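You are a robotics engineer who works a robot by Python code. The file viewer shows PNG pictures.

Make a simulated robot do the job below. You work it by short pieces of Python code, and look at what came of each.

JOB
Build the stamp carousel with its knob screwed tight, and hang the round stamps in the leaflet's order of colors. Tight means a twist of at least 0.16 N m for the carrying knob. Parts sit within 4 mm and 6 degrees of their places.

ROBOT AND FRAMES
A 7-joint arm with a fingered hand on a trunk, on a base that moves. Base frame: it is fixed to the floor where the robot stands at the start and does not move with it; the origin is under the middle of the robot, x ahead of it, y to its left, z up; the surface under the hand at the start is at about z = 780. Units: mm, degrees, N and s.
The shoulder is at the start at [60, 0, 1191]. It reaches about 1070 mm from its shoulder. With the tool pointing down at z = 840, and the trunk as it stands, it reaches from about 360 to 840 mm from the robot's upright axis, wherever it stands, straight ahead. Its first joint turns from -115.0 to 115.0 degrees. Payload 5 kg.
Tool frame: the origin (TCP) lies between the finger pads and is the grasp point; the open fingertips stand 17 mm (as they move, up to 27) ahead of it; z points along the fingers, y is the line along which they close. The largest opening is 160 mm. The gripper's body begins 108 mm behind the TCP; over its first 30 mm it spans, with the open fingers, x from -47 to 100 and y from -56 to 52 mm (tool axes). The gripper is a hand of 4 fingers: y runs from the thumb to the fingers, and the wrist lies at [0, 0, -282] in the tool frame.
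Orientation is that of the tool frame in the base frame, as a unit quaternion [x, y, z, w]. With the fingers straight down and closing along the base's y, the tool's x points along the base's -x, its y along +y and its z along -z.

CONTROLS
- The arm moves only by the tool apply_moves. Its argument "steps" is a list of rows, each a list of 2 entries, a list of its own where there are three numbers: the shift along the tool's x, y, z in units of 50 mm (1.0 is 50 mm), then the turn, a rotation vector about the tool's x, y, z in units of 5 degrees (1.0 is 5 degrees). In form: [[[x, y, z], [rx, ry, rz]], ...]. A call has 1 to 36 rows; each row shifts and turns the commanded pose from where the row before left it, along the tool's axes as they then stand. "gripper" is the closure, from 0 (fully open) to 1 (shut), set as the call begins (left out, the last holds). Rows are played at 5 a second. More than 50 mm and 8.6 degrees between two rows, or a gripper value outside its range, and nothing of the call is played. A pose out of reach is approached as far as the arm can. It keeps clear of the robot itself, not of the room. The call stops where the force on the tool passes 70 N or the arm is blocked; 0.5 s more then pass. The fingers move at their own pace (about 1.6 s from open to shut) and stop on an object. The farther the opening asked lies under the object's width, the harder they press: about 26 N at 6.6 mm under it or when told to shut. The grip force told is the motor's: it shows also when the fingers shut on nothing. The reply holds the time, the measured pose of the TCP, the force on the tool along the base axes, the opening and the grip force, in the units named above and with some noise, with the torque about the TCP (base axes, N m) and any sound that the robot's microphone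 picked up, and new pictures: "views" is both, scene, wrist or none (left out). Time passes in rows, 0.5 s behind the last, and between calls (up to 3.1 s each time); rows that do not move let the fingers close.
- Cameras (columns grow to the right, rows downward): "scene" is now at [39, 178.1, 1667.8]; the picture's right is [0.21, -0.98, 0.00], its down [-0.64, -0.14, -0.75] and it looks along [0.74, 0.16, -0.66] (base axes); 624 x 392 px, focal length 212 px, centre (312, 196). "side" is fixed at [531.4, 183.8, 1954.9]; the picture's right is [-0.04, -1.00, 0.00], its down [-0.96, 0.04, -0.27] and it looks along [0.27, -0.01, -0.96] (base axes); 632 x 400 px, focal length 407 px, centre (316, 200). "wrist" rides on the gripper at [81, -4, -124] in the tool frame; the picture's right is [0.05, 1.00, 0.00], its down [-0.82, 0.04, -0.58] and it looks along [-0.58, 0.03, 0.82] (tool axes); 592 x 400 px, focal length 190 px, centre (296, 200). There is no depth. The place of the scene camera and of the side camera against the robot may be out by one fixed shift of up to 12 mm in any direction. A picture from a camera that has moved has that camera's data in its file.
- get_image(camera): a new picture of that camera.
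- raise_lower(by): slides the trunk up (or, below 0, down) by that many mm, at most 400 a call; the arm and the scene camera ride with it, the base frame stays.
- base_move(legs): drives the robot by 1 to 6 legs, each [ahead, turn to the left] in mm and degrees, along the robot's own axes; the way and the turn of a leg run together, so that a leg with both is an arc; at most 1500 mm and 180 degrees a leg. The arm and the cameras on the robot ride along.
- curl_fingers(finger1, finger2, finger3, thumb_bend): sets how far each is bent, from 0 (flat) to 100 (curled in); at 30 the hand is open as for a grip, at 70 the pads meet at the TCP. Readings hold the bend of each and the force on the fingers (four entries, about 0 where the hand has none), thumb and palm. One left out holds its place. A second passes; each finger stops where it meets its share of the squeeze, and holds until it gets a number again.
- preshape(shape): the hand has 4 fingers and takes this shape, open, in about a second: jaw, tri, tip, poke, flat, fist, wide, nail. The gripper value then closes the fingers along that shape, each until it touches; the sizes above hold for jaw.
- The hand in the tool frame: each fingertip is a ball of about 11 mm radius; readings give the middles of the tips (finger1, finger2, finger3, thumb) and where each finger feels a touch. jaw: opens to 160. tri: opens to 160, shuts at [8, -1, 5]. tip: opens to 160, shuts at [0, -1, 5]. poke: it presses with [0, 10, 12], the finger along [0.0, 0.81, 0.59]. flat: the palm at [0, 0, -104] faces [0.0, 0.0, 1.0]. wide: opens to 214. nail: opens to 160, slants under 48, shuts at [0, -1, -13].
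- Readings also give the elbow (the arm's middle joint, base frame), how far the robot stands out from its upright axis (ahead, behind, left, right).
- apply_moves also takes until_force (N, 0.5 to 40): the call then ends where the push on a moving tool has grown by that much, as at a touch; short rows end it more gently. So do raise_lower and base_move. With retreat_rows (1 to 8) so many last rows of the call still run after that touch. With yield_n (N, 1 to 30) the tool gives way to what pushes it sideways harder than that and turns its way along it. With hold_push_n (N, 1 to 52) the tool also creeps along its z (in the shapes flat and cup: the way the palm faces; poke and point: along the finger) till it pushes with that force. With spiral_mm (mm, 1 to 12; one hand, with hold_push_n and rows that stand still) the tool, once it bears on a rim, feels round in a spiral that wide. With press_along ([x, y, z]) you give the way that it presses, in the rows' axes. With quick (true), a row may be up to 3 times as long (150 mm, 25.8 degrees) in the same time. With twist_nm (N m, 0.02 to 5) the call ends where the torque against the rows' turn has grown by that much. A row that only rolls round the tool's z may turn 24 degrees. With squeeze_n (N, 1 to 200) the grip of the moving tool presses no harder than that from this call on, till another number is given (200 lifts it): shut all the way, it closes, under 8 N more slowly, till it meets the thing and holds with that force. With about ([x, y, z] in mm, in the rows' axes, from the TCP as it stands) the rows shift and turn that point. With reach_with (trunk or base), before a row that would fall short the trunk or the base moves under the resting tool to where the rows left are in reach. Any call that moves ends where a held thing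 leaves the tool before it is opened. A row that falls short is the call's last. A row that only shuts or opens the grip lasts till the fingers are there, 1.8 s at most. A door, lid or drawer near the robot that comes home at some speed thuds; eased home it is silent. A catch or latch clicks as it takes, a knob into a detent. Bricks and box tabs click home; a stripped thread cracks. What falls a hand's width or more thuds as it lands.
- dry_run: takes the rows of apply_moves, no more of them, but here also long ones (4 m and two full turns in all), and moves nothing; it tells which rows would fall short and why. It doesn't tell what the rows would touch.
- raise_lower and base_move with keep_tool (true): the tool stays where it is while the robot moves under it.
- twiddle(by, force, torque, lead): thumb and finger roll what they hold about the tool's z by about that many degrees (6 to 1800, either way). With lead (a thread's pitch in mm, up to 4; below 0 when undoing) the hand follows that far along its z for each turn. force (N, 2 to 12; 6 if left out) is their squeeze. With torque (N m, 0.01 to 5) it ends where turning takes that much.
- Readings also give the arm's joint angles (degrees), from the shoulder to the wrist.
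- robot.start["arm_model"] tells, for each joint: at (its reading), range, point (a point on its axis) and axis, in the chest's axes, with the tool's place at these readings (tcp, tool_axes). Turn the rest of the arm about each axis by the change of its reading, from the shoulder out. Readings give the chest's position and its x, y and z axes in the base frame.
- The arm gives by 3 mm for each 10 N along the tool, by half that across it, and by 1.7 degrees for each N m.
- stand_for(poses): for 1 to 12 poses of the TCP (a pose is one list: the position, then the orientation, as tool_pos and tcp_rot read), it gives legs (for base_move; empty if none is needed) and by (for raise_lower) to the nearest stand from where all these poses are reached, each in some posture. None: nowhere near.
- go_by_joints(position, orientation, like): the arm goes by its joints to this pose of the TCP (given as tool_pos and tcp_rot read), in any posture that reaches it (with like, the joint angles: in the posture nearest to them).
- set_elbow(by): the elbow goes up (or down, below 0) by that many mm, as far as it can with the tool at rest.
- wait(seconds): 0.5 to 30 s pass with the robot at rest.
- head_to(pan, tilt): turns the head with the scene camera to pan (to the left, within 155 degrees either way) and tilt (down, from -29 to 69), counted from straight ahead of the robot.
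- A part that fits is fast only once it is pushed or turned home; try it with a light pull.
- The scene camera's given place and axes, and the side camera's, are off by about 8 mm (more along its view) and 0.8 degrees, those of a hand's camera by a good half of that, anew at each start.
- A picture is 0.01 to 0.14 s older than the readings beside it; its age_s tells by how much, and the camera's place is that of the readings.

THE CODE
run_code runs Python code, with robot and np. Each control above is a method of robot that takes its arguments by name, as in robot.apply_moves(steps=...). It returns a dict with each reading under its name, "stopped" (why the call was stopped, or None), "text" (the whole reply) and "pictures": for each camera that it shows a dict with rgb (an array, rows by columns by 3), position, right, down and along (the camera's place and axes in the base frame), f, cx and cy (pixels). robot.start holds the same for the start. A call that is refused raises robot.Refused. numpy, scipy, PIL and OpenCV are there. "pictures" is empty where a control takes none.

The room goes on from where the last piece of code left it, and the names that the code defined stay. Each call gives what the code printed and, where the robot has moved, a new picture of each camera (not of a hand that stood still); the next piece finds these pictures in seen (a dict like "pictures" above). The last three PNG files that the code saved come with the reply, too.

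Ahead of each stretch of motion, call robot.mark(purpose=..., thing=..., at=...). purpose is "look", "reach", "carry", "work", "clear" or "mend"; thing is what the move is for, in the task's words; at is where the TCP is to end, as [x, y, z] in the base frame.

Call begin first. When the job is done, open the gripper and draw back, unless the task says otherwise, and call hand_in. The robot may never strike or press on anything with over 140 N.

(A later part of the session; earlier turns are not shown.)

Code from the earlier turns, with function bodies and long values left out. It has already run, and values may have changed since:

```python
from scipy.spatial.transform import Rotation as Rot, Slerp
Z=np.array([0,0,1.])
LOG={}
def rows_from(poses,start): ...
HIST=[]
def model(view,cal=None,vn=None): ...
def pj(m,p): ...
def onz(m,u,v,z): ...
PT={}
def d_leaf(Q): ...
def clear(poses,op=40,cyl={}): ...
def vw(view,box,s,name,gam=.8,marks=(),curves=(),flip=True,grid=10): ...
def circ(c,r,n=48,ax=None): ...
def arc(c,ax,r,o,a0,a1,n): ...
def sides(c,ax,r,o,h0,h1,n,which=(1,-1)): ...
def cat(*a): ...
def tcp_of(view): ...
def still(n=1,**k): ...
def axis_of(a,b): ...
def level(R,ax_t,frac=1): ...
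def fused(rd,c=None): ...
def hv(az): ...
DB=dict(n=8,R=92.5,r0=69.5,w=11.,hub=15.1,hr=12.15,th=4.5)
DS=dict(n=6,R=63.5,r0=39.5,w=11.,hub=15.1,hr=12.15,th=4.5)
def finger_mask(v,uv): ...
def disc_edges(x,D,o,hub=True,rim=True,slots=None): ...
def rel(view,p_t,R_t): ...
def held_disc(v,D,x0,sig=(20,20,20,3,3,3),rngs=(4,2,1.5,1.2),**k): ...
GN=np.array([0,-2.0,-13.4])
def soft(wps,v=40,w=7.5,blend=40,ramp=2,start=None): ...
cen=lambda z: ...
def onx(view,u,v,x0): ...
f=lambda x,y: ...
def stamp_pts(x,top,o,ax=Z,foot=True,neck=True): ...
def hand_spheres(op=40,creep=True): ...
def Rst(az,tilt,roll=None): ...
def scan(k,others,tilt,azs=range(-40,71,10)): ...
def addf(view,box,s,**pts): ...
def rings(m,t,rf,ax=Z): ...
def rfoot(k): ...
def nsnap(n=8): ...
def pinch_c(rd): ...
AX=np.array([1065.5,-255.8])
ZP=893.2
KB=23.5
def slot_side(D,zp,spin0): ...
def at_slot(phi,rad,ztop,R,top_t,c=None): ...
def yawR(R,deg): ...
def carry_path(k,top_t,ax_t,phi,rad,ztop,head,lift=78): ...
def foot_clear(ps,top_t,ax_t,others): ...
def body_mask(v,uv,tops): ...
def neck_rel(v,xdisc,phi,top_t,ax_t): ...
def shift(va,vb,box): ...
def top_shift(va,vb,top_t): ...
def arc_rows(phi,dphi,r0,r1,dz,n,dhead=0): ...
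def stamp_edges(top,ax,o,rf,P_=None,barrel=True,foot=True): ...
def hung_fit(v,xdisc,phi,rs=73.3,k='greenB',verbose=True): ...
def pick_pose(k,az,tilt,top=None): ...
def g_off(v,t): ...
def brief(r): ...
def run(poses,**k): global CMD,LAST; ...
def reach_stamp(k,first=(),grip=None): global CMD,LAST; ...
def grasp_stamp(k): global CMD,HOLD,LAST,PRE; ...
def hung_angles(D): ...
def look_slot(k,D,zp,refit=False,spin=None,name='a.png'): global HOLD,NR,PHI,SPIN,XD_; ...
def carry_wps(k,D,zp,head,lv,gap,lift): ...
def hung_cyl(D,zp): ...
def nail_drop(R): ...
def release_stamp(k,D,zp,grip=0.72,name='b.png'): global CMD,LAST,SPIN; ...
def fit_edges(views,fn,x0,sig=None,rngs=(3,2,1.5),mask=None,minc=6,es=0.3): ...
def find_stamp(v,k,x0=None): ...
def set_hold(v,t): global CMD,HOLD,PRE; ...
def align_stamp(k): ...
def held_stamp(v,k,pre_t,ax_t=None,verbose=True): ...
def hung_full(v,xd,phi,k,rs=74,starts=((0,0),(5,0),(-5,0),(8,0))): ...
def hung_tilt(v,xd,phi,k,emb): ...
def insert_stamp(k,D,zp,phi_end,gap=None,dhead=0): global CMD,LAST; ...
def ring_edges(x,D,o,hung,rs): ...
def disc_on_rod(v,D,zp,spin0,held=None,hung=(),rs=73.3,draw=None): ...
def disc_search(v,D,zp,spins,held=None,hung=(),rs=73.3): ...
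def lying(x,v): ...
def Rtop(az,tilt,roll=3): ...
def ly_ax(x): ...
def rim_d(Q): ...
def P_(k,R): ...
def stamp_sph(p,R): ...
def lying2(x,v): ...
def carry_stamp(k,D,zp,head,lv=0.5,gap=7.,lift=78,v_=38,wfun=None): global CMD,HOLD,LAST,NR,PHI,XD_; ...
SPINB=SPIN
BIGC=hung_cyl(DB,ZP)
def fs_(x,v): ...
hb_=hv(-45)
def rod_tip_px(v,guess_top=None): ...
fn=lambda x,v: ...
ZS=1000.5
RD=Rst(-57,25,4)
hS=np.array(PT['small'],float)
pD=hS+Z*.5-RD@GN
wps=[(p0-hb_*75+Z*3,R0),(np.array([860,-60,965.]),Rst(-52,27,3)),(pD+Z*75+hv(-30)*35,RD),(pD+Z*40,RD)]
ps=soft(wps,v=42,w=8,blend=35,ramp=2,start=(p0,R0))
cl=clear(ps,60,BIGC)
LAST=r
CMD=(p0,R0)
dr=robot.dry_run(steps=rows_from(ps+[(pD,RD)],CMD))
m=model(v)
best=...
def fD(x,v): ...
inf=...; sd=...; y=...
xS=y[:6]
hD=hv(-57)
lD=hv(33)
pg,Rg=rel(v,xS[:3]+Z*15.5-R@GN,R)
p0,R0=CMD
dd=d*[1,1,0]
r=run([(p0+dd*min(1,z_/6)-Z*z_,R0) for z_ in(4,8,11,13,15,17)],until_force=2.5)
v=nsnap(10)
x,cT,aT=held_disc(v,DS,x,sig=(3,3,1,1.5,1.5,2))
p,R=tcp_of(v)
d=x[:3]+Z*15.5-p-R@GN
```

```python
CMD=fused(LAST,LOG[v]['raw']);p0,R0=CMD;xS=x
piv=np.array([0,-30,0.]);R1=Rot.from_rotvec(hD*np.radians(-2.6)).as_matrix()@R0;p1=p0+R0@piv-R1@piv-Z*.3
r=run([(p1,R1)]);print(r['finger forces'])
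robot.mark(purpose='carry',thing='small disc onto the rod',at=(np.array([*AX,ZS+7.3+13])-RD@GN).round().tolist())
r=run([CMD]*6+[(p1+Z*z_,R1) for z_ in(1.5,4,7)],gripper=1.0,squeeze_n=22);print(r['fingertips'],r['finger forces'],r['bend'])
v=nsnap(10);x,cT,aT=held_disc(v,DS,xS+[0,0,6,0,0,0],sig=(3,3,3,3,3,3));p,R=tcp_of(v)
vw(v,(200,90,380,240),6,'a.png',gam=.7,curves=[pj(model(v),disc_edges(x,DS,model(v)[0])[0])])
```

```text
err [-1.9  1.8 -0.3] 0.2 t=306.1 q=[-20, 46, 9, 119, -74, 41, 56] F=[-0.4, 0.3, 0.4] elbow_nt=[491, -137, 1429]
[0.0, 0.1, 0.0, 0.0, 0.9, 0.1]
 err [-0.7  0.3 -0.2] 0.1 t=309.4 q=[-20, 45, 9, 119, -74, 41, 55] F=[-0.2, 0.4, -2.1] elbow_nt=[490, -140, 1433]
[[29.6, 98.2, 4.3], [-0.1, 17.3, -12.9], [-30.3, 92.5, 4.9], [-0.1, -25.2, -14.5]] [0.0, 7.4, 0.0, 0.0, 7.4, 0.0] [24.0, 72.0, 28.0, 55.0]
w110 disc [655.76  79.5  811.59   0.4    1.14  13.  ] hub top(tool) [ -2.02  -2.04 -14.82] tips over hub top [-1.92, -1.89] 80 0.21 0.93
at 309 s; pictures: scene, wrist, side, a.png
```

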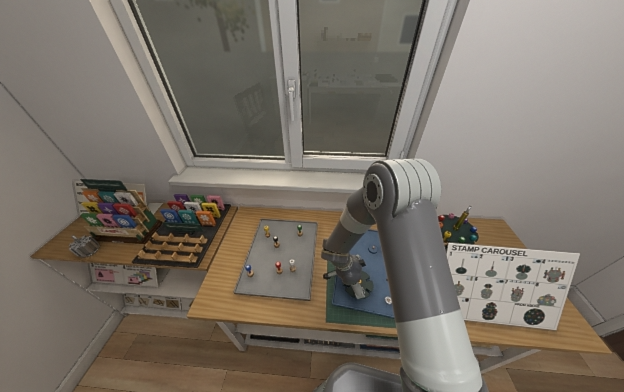

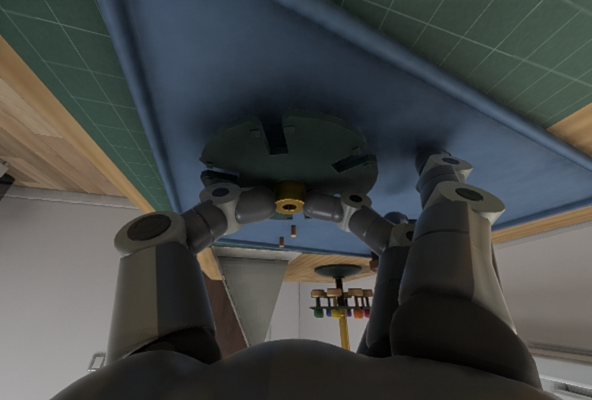

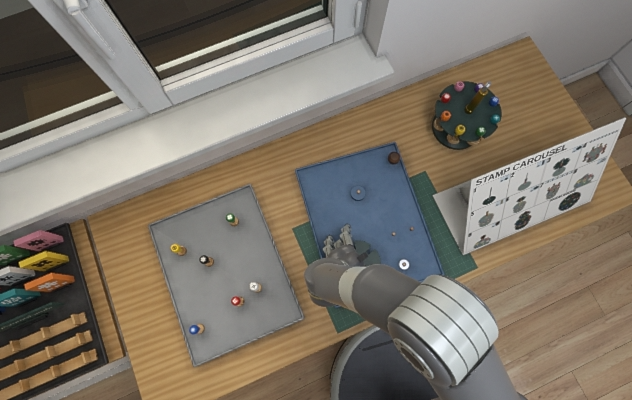

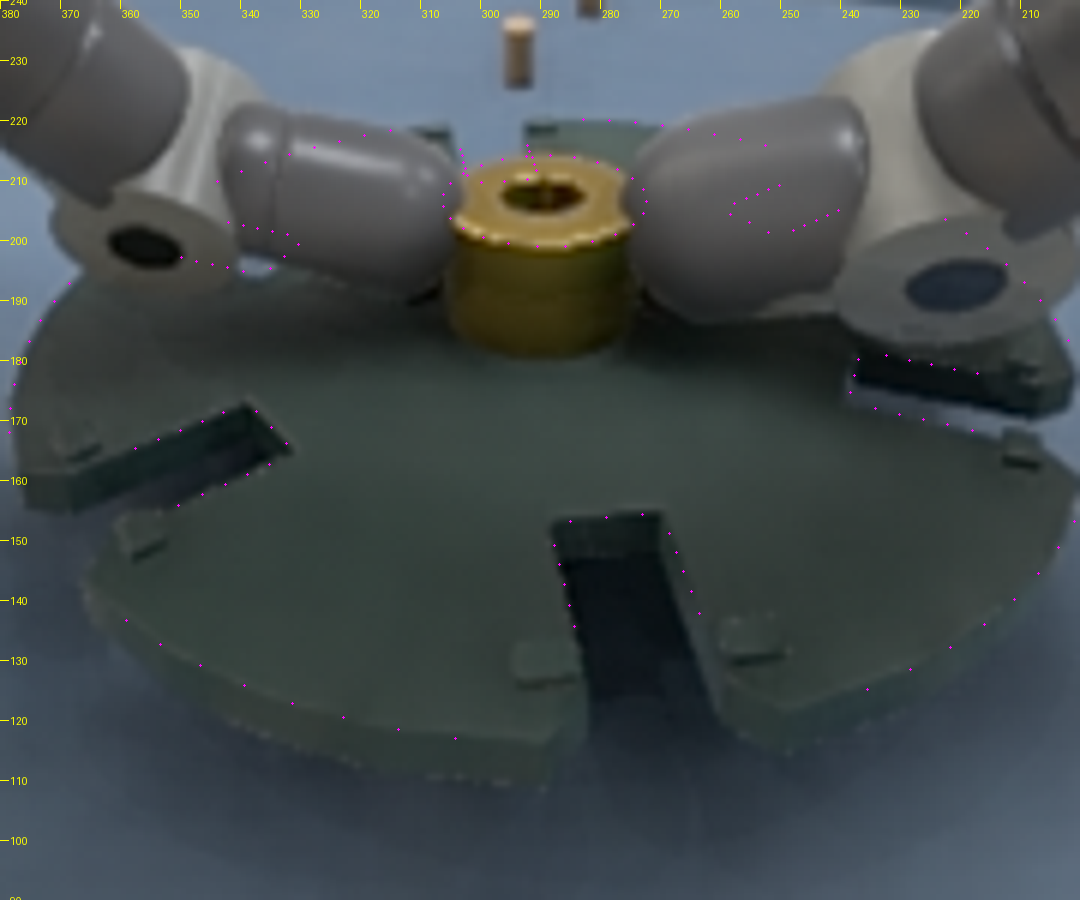

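```python
vD3=v;xH=x
r=still(4,gripper=1.0,squeeze_n=26);print(r['fingertips'],r['finger forces'],r['bend'],r.get('mean force'),r.get('touch'))
v=nsnap(10);x,cT,aT=held_disc(v,DS,xH,sig=(3,3,3,3,3,3));p,R=tcp_of(v)
print([(h['time_s'],h['finger forces'],h['gripper_force'],h.get('touch')) for h in HIST if 50<h['time_s']<82])
```

```text
err [-0.7  0.5 -0.2] 0.1 t=310.3 q=[-20, 45, 9, 119, -74, 42, 55] F=[0.0, 0.4, -1.8] elbow_nt=[490, -140, 1433]
[[29.6, 98.2, 4.3], [-0.1, 17.3, -13.5], [-30.0, 94.8, 4.1], [-0.6, -22.1, -14.7]] [0.0, 22.8, 0.1, 0.1, 22.6, 0.0] [24.0, 72.0, 27.0, 55.0] [-0.06, -0.01, -2.08] [None, [-0.2, 9.2, -10.7], None, [1.0, -12.8, -13.9]]
w111 disc [655.89  80.24 812.01   0.35   1.53  12.2 ] hub top(tool) [ -2.06  -1.66 -15.15] tips over hub top [-1.59, -1.86] 76 0.22 0.89
[(51.7, [0.0, 0.1, 0.0, 0.1, 1.0, 0.1], 0.1, [None, None, None, [7.2, -23.7, -1.4]]), (53.4, [1.1, 8.4, 0.0, 0.1, 9.8, 0.0], 14.0, [[35.1, 112.3, 3.9], [-0.1, 8.5, -13.0], None, [-0.2, -14.0, -14.3]]), (56.3, [4.1, 22.6, 0.1, 0.1, 22.2, 0.0], 25.8, [[33.7, 107.7, 5.5], [0.0, 9.7, -11.1], None, [-0.6, -13.3, -14.1]]), (59.9, [0.0, 22.4, 0.0, 0.0, 22.3, 0.0], 22.3, [None, [-0.6, 9.8, -11.3], None, [-0.7, -12.0, -14.1]]), (64.1, [0.0, 22.3, 0.0, 0.0, 22.2, 0.1], 22.5, [None, [0.4, 9.7, -12.6], None, [0.0, -11.9, -13.6]]), (67.5, [0.1, 22.4, 0.1, 0.1, 22.2, 0.0], 22.2, [None, [0.6, 9.5, -11.3], None, [0.7, -12.0, -14.7]]), (68.5, [0.0, 22.4, 0.0, 0.1, 22.3, 0.1], 22.0, [None, [0.1, 9.8, -12.4], None, [1.3, -12.1, -13.8]]), (69.7, [0.1, 22.6, 0.1, 0.1, 23.0, 0.0], 22.6, [None, [-0.6, 9.6, -12.1], None, [0.0, -11.8, -13.4]]), (73.0, [0.1, 22.8, 0.0, 0.1, 22.9, 0.0], 22.6, [None, [0.0, 9.1, -12.1], None, [-0.3, -11.8, -13.5]]), (75.2, [0.0, 22.9, 0.0, 0.0, 22.9, 0.0], 23.1, [None, [-0.4,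 10.0, -12.9], None, [0.2, -12.0, -14.0]]), (78.5, [0.0, 23.2, 0.1, 0.1, 23.8, 0.0], 23.7, [None, [-0.3, 10.3, -12.3], None, [-0.5, -11.9, -14.0]]), (81.8, [0.1, 0.1, 0.0, 0.0, 0.0, 0.1], 0.0, None)]
at 310 s; pictures: scene, wrist, side
```

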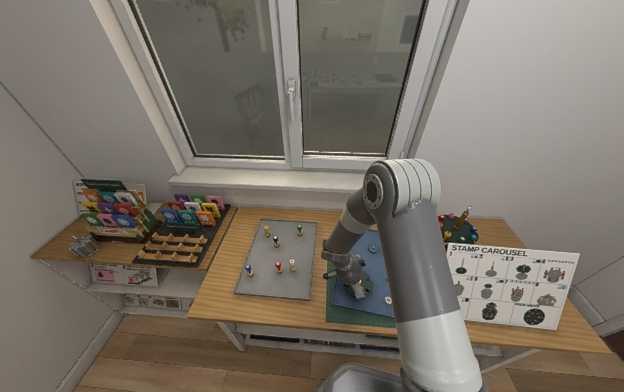

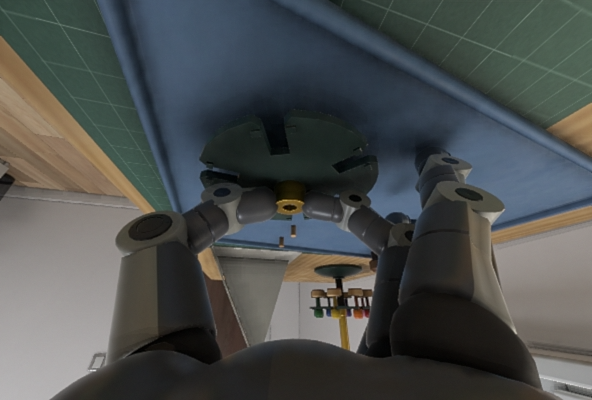

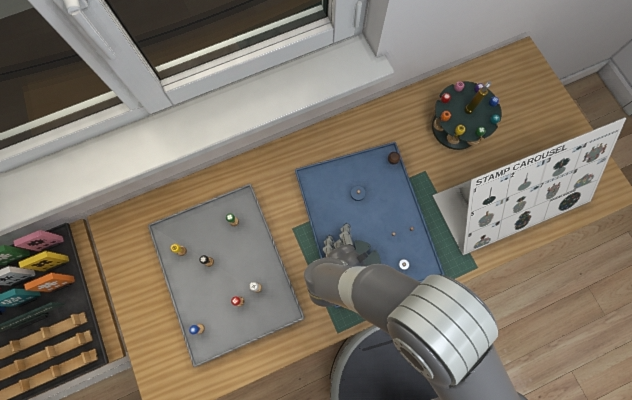

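```python
CMD=fused(LAST,LOG[v]['raw']);p0,R0=CMD
Rl=level(R,aT,.9)@R.T@R0;c0=p0+R0@cT
r=run([(c0+Z*z_-Rl@cT,Rl) for z_ in(2,5,8,11.5,16,21)],until_force=6);print(r['finger forces'],r['ft_force'])
v=nsnap(10);x2,cT2,aT2=held_disc(v,DS,x+[0,0,21,-x[3],-x[4],0],sig=(3,3,3,3,3,3));p,R=tcp_of(v)
print('slip',(cT2-cT).round(2),np.degrees(np.arccos(aT2@aT)).round(1));vD4=v
vw(v,(200,90,380,240),6,'a.png',gam=.7,curves=[pj(model(v),disc_edges(x2,DS,model(v)[0])[0])])
```

```text
err [1.4 1.3 0.7] 0.2 t=311.9 q=[-21, 42, 9, 121, -74, 43, 55] F=[-0.5, -0.5, -1.0] elbow_nt=[477, -140, 1450]
[0.0, 22.9, 0.1, 0.0, 23.1, 0.0] [-0.5, -0.5, -1.0]
w112 disc [657.31  80.82 833.58   0.39  -0.26  12.41] hub top(tool) [ -2.12  -1.67 -14.47] tips over hub top [-2.22, -2.7] 70 0.24 0.91
slip [-0.07  0.08  0.68] 0.3
at 312 s; pictures: scene, wrist, side, a.png
```

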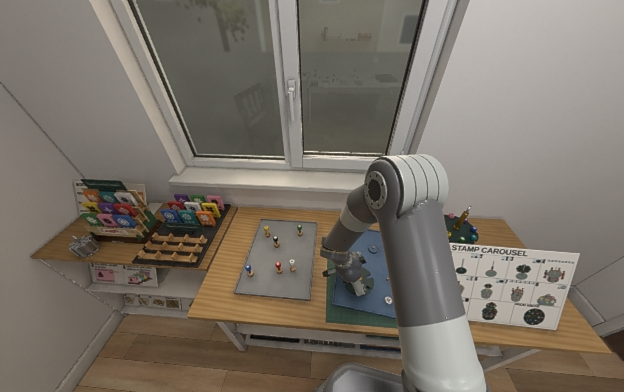

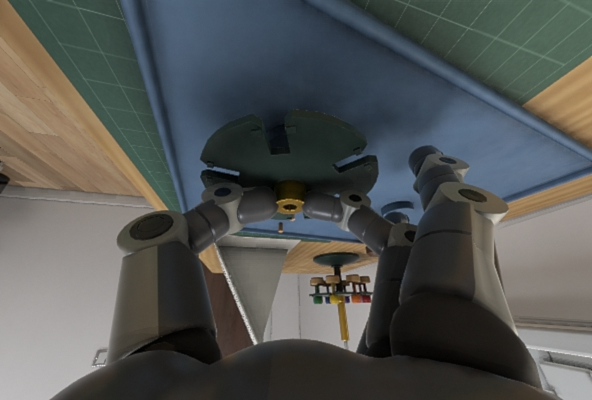

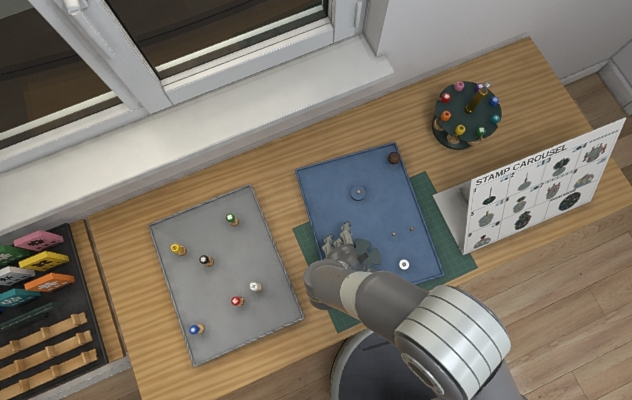

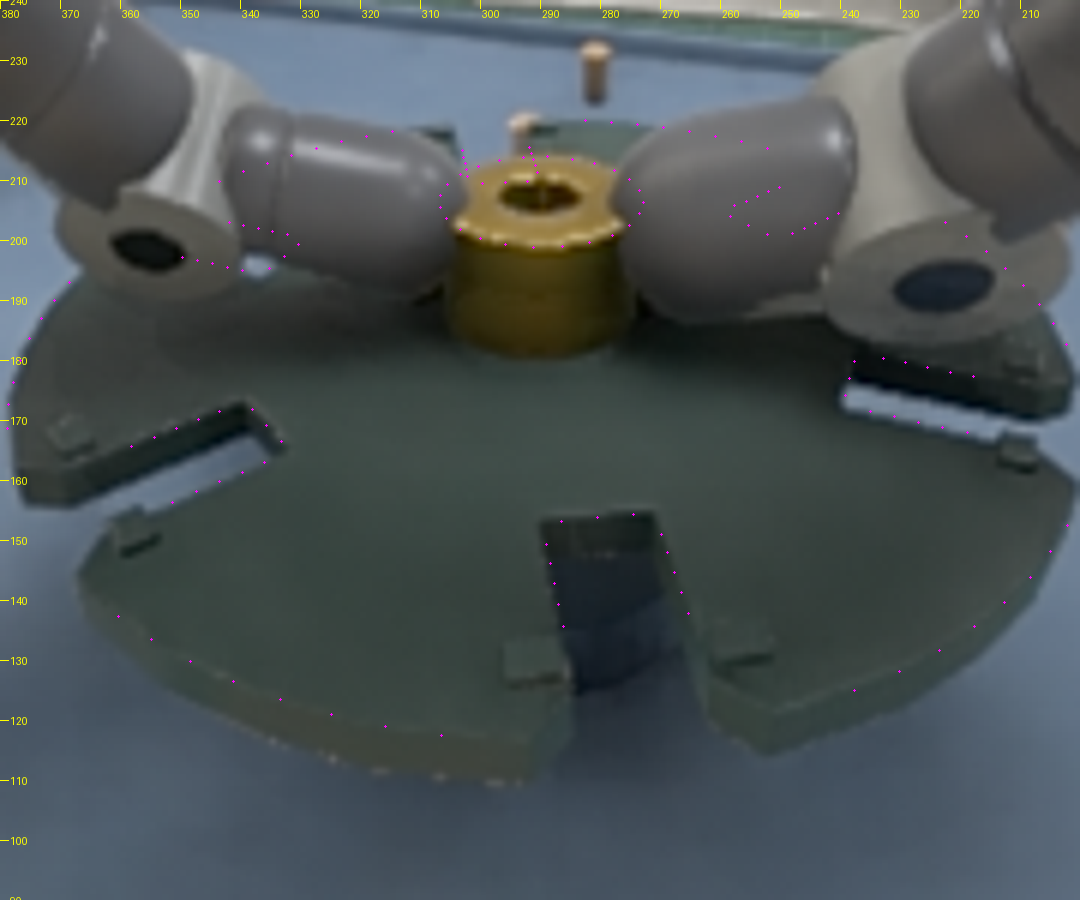

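```python
cT,aT=cT2,aT2;CMD=fused(LAST,LOG[v]['raw']);p0,R0=CMD
RT=level(yawR(R0,40),aT,1);cEnd=np.array([*AX,1039.3+7.3+10]);pT=cEnd-RT@cT
Rm=R0@Rot.from_rotvec(Rot.from_matrix(R0.T@RT).as_rotvec()*.55).as_matrix()
wps=[(p0+Z*45+hv(-15)*8,R0),(np.array([905,-40,pT[2]-5]),Rm),(pT+Z*6+hv(140)*50,RT),(pT,RT)]
ps=soft(wps,v=36,w=7,blend=40,ramp=3)
cl=clear(ps,24,BIGC);print(len(ps),{a:b for a,b in cl.items() if b[0]<60})
rimP=lambda q:circ(q[0]+q[1]@cT-Z*5,64,24)
print('disc to leaflet',min(d_leaf(rimP(q)).min() for q in ps),'bottom over rod at 80 mm',[round((q[0]+q[1]@cT)[2]-7.3-1039.3,1) for q in ps if np.linalg.norm((q[0]+q[1]@cT)[:2]-AX)<90])
dr=robot.dry_run(steps=rows_from(ps+[(pT-Z*50,RT)],CMD));assert 'every row' in dr['text'],dr['text']
r=run(ps);print(r['finger forces'])
v=nsnap(14);m=model(v);p,R=tcp_of(v);vD5=v
x,cT2,aT2=held_disc(v,DS,[*(p+R@cT),0,0,x2[5]+40],sig=(2,2,2,2,2,2));print('slip',(cT2-cT).round(2))
def below_mask(v,uv):
    m=model(v);ok=finger_mask(v,uv);o=m[0]
    for i,(u_,v_) in enumerate(uv):
        for z_ in(x[2],x[2]-5):
            if np.linalg.norm(onz(m,u_,v_,z_)[:2]-x[:2])<DS['R']+3:ok[i]=False
    return ok
def big_ref(v,mask,spin=None):
    o=model(v)[0];hung=[135+45*i for i in range(8)];s0=SPINB if spin is None else spin
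    tops=[(np.array([*(AX+73.3*hv(s0+a)[:2]),ZP+KB]),Z,False) for a in hung]
    nd=len(disc_edges([*AX,ZP,0,0,s0],DB,o,hub=False)[0])
    fn=lambda y,v:cat(disc_edges(y,DB,o,hub=False),ring_edges(y,DB,o,hung,73.3),sides(np.array([y[0],y[1],ZS]),Z,10.55,o,-85,-20,14))
    def mk(v,uv):
        ok=mask(v,uv);ok[:nd]&=body_mask(v,uv[:nd],tops);return ok
    y,sd,inf=fit_edges([v],fn,[*AX,ZP+.3,0,0,s0],sig=[1.5,1.5,.5,.3,.3,3],rngs=(3,2,1.3,1.1),minc=5,mask=mk);print('big ref',y.round(1),sd.round(1),inf['n'],round(inf['med'],2),round(inf['inl'],2));return y,inf['pts'][v]
y,pts=big_ref(v,below_mask)
hR=hv(-17);lR=hv(73);bb=x[:3]-axis_of(x[3],x[4])*7.3
for nm,q in(('map',PT['rod']),('big',np.array([*y[:2],1039.3]))):d=q-bb;print(nm,'ahead %.1f left %.1f up %.1f'%(d@hR,d@lR,d[2]))
vw(v,(190,0,390,240),4.5,'a.png',gam=.7,curves=[pj(m,disc_edges(x,DS,m[0])[0]),pts])
```

```text
21 {'rod': (7, 18, 6), 'sleeve': (40, 20, 6)}
disc to leaflet 85.38873552325936 bottom over rod at 80 mm [np.float64(14.4), np.float64(14.0), np.float64(12.3), np.float64(10.6), np.float64(10.0)]
 err [-0.1  0.8  1.1] 0.2 t=316.7 q=[35, 51, 26, 62, -45, 54, -79] F=[0.4, -0.3, -2.7] elbow_nt=[442, -416, 1406]
[0.1, 22.3, 0.1, 0.0, 22.4, 0.0]
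w113 disc [1065.59 -255.73 1057.39   -0.35   -0.16   51.71] hub top(tool) [ -2.13  -1.37 -14.16] tips over hub top [-1.79, -2.53] 71 0.21 0.92
slip [-0.04  0.23  0.33]
big ref [1067.1 -256.9  894.2   -0.    -0.  -299.9] [0.2 0.1 0.4 0.2 0.3 0.2] 58 0.2 0.95
map ahead -0.3 left -0.1 up -10.8
big ahead 1.7 left -0.6 up -10.8
at 317 s; pictures: scene, wrist, side, a.png
```

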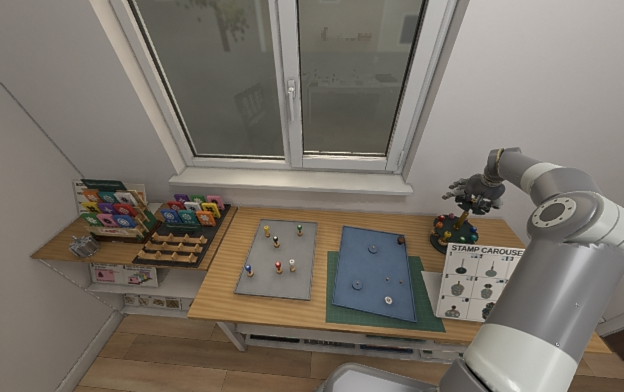

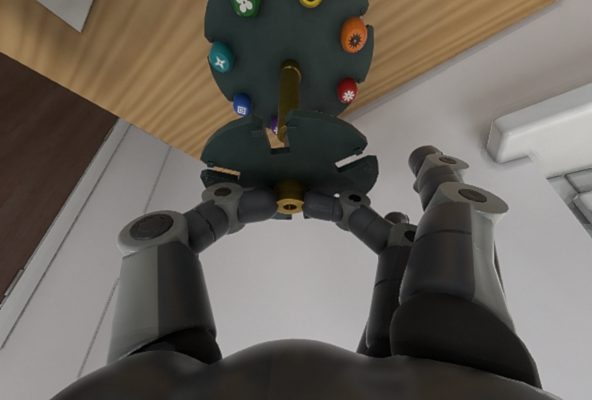

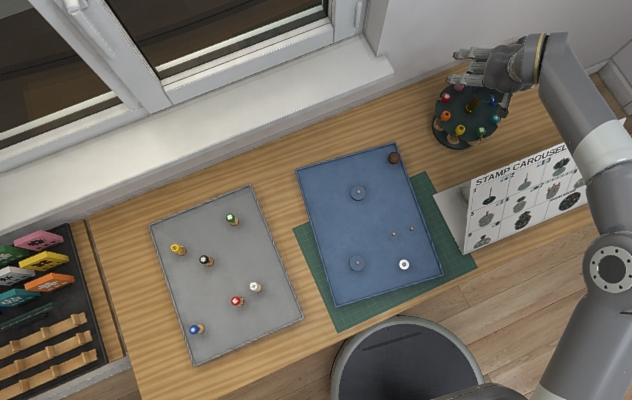

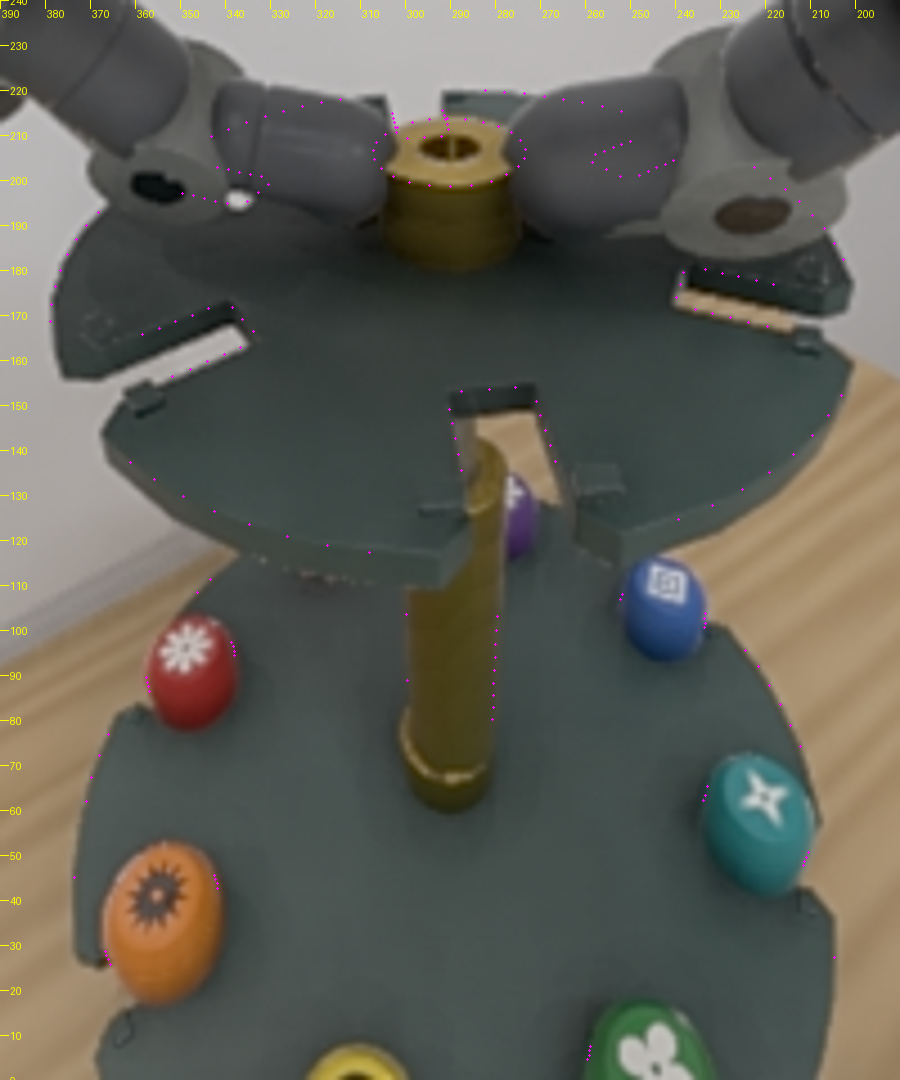

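```python
o=m[0]
fn=lambda y,v:cat(arc(np.array([y[0],y[1],ZS]),Z,10.55,o,0,350,72),sides(np.array([y[0],y[1],ZS]),Z,10.55,o,-25,-2,10))
mk=lambda v,uv:(uv[:,0]<286.5)&(uv[:,1]>118)&(uv[:,1]<146)
y2,sd,inf=fit_edges([v],fn,[1066.2,-256.3],sig=[2,2],rngs=(2,1.5,1.2),minc=4,mask=mk);print(y2,sd,inf['n'],inf['med'])
d3=np.array([*y2,1039.3])-bb;print('sleeve top ahead %.1f left %.1f'%(d3@hR,d3@lR))
vw(v,(265,112,300,152),20,'b.png',gam=.6,grid=5,curves=[pj(m,fn(y2,v)[0])])
```

```text
[1066.12  -257.588] [0.201 0.134] 34 0.269532265987963
sleeve top ahead 1.0 left -1.6
at 317 s; pictures: b.png
```

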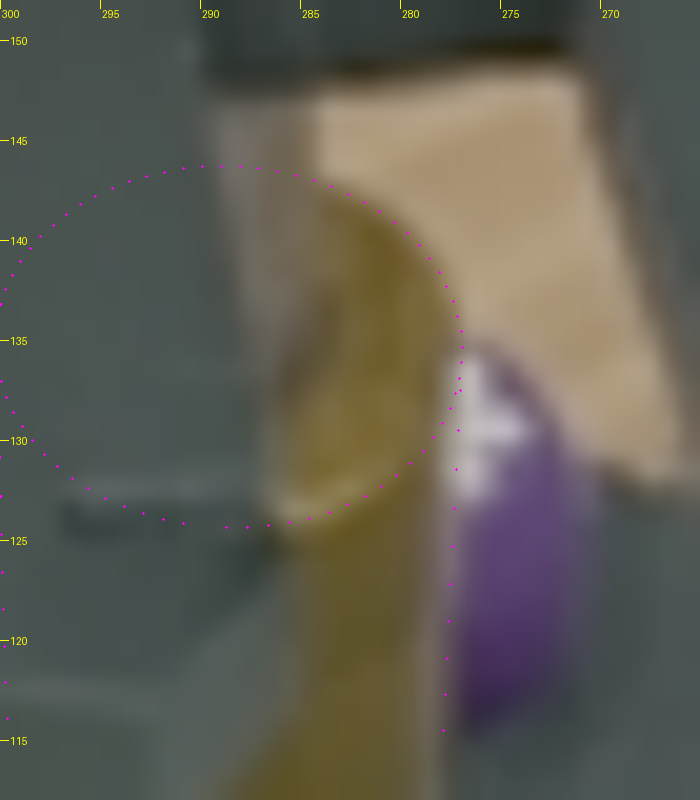

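```python
cT,aT=cT2,aT2;p0,R0=CMD;dd=hR*1.0-lR*1.0
tot=x[2]-(ZS+7.3)
zs=[3,7,10,13,16,19,22,25]+list(np.arange(29,tot+4.5,4.5))
r=run([(p0+dd*min(1,z_/5)-Z*z_,R0) for z_ in zs],until_force=3.5);print(r['finger forces'])
v=nsnap(14);m=model(v);p,R=tcp_of(v)
x,cT2,aT2=held_disc(v,DS,[*(p+R@cT),0,0,x[5]],sig=(2,2,2,2,2,2));print('slip',(cT2-cT).round(2),'hub bottom z',x[2]-7.3)
y,pts=big_ref(v,below_mask)
vw(v,(190,0,390,240),4.5,'a.png',gam=.7,curves=[pj(m,disc_edges(x,DS,m[0])[0]),pts])
```

```text
!! stopped/short: stopped in row 10: the force on the tool changed by as much as was asked; the commanded pose now lies on the row's line, as far along as the tool got err [-1.5 -0.  26.9] 0.2 t=319.1 q=[35, 52, 26, 63, -45, 51, -78] F=[0.7, 2.3, -1.3] elbow_nt=[447, -425, 1399]
[0.0, 24.0, 0.0, 0.0, 21.6, 0.0]
w114 disc [1065.1  -257.47 1032.02   -0.22   -0.43   51.27] hub top(tool) [ -2.12  -1.36 -14.29] tips over hub top [-2.23, -2.56] 75 0.22 0.93
slip [-0.06  0.07 -0.09] hub bottom z 1024.716029439594
big ref [1065.4 -257.1  894.2   -0.     0.1 -300.2] [0.2 0.1 0.4 0.2 0.3 0.2] 51 0.24 0.96
at 319 s; pictures: scene, wrist, side, a.png
```

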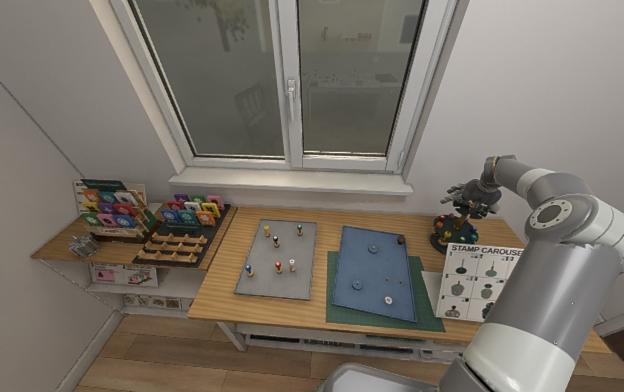

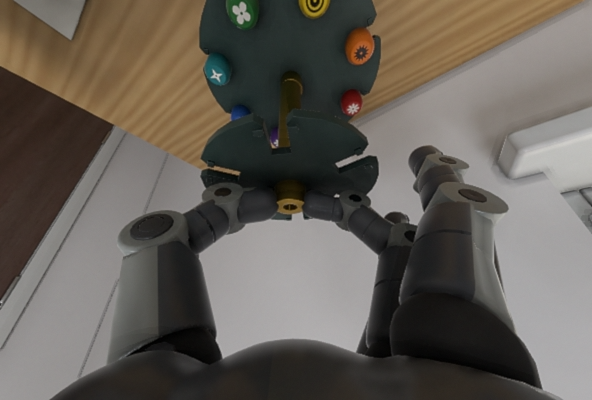

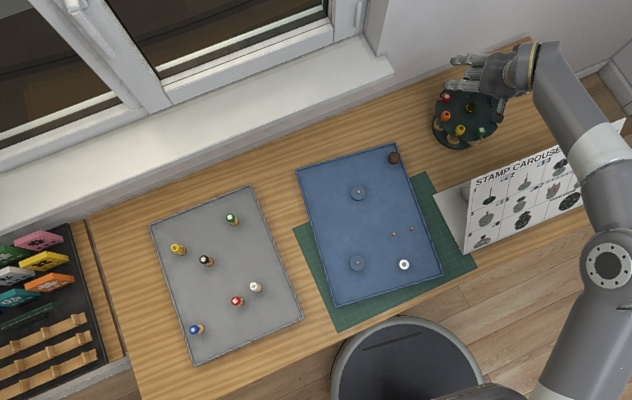

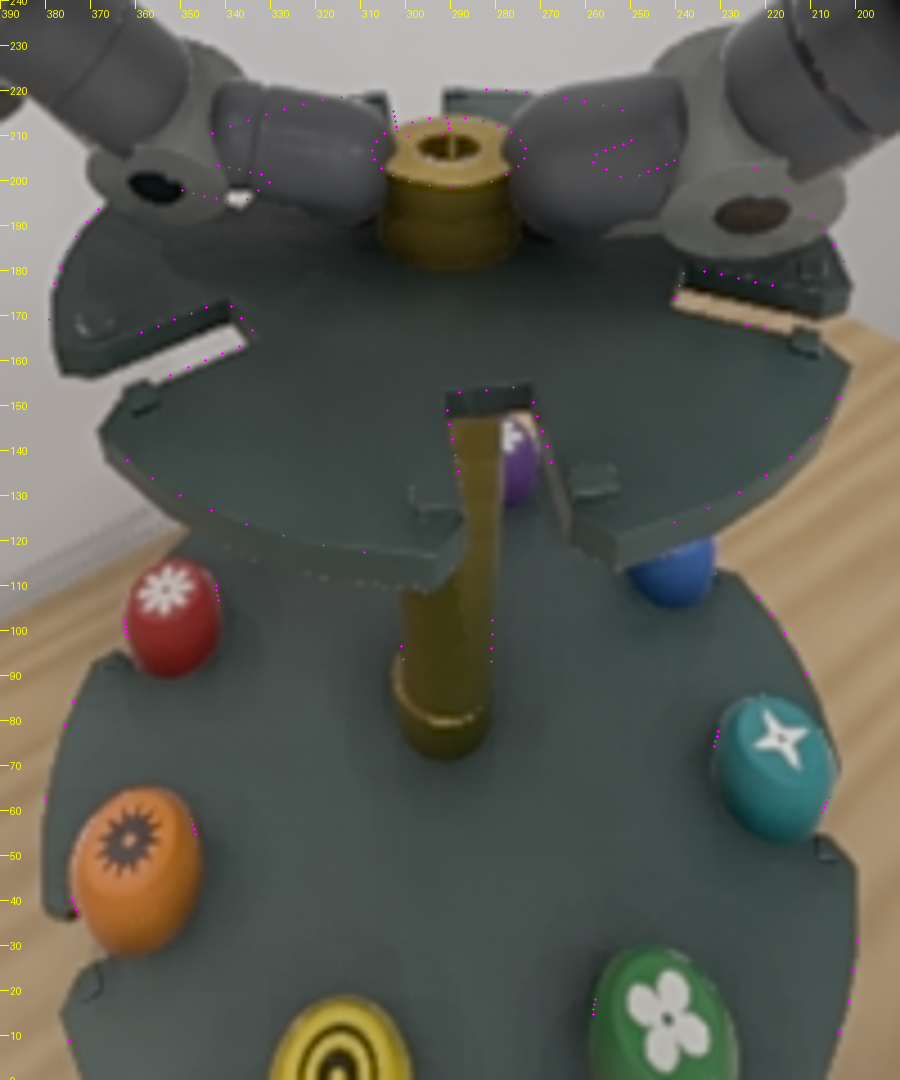

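```python
CMD=fused(LAST,LOG[v]['raw']);p0,R0=CMD;dd=lR*.7
tot=x[2]-(ZS+7.3)
zs=[-.5,2,5]+list(np.arange(9,tot+5.5,4))
r=run([(p0+dd-Z*z_,R0) for z_ in zs],until_force=4.5);print(r['finger forces'])
v=nsnap(14);m=model(v);p,R=tcp_of(v)
x,cT2,aT2=held_disc(v,DS,[*(p+R@cT),0,0,x[5]],sig=(2,2,2,2,2,2));print('slip',(cT2-cT).round(2),'hub bottom z',x[2]-7.3)
vw(v,(190,60,390,260),4.5,'a.png',gam=.7,curves=[pj(m,disc_edges(x,DS,m[0])[0])])
```

```text
!! stopped/short: stopped in row 4: the force on the tool changed by as much as was asked; the commanded pose now lies on the row's line, as far along as the tool got err [ 0.1 -0.3 28.8] 0.1 t=320.5 q=[35, 52, 25, 63, -45, 51, -78] F=[-0.2, 0.9, -2.6] elbow_nt=[447, -422, 1397]
[0.0, 23.6, 0.1, 0.0, 23.3, 0.0]
w115 disc [1066.35 -257.39 1031.98   -0.38    0.     51.07] hub top(tool) [ -2.15  -1.26 -14.34] tips over hub top [-2.2, -1.36] 78 0.19 0.87
slip [ 0.02  0.09 -0.19] hub bottom z 1024.6773346528673
at 320 s; pictures: scene, wrist, side, a.png
```

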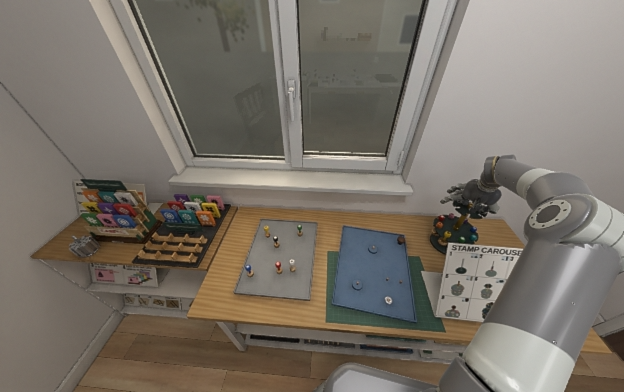

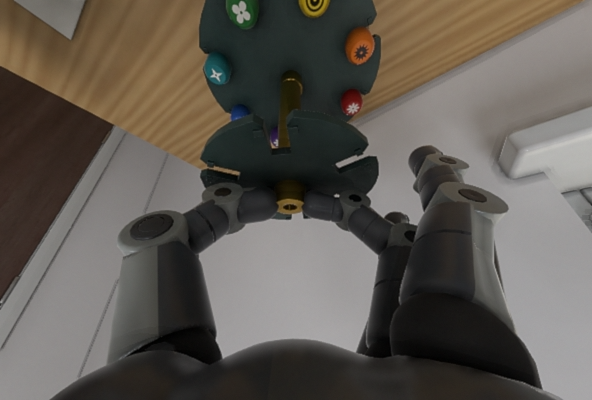

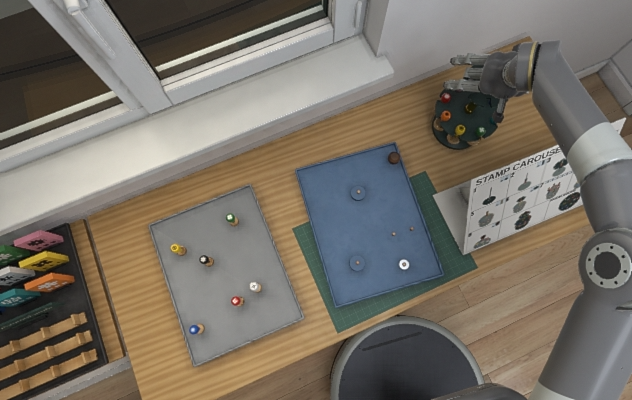

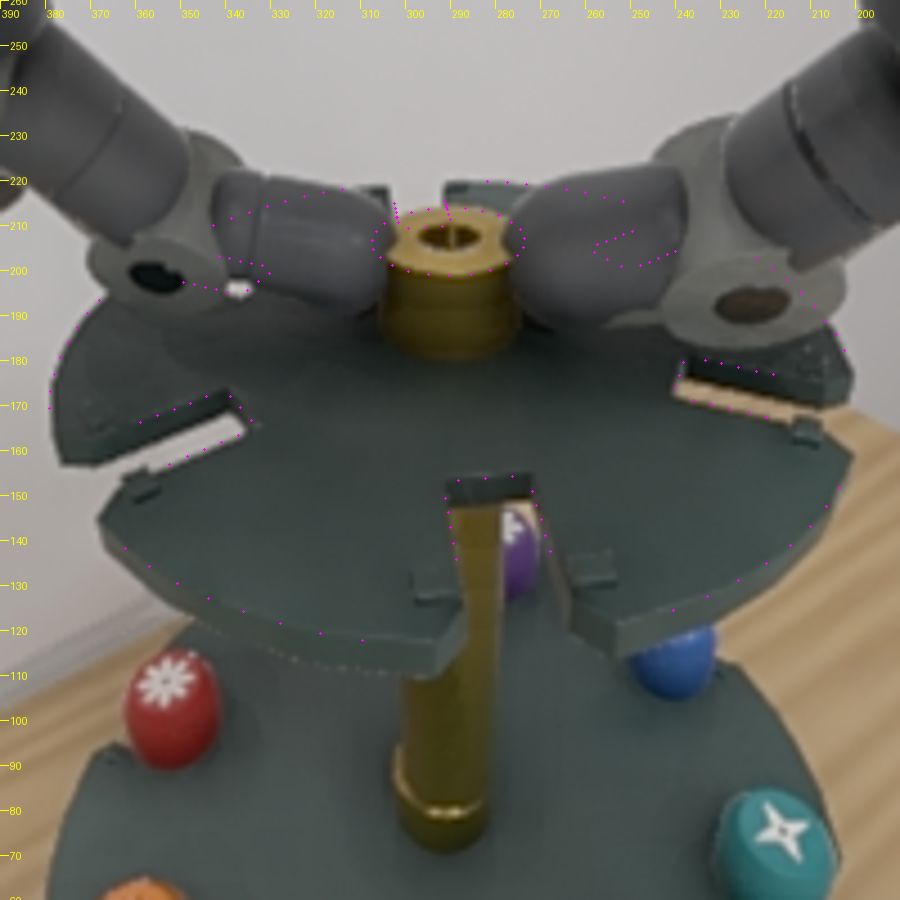

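```python
CMD=fused(LAST,LOG[v]['raw']);p0,R0=CMD;dd=lR*1.4
zs=[-.8,-.8,1.5,4.5]+list(np.arange(8.5,tot+5.5,4))
r=run([(p0+dd-Z*z_,R0) for z_ in zs],until_force=4.5);print(r['finger forces'])
v=nsnap(14);m=model(v);p,R=tcp_of(v)
x,cT2,aT2=held_disc(v,DS,[*(p+R@cT),0,0,x[5]],sig=(2,2,2,2,2,2));print('slip',(cT2-cT).round(2),'hub bottom z',x[2]-7.3)
vw(v,(190,60,390,260),4.5,'a.png',gam=.7,curves=[pj(m,disc_edges(x,DS,m[0])[0])])
```

```text
!! stopped/short: stopped in row 10: the force on the tool changed by as much as was asked; the commanded pose now lies on the row's line, as far along as the tool got err [-0.7 -0.1  3.3] 0.1 t=323.2 q=[35, 54, 25, 64, -45, 48, -76] F=[-0.3, 0.2, -1.1] elbow_nt=[451, -422, 1389]
[0.1, 23.6, 0.1, 0.0, 23.7, 0.1]
w116 disc [1065.92 -256.22 1006.02   -0.09   -0.05   51.45] hub top(tool) [ -2.15  -1.62 -14.24] tips over hub top [-2.24, -2.03] 71 0.24 0.96
slip [ 0.   -0.2  -0.09] hub bottom z 998.7226276320044
at 323 s; pictures: scene, wrist, side, a.png
```

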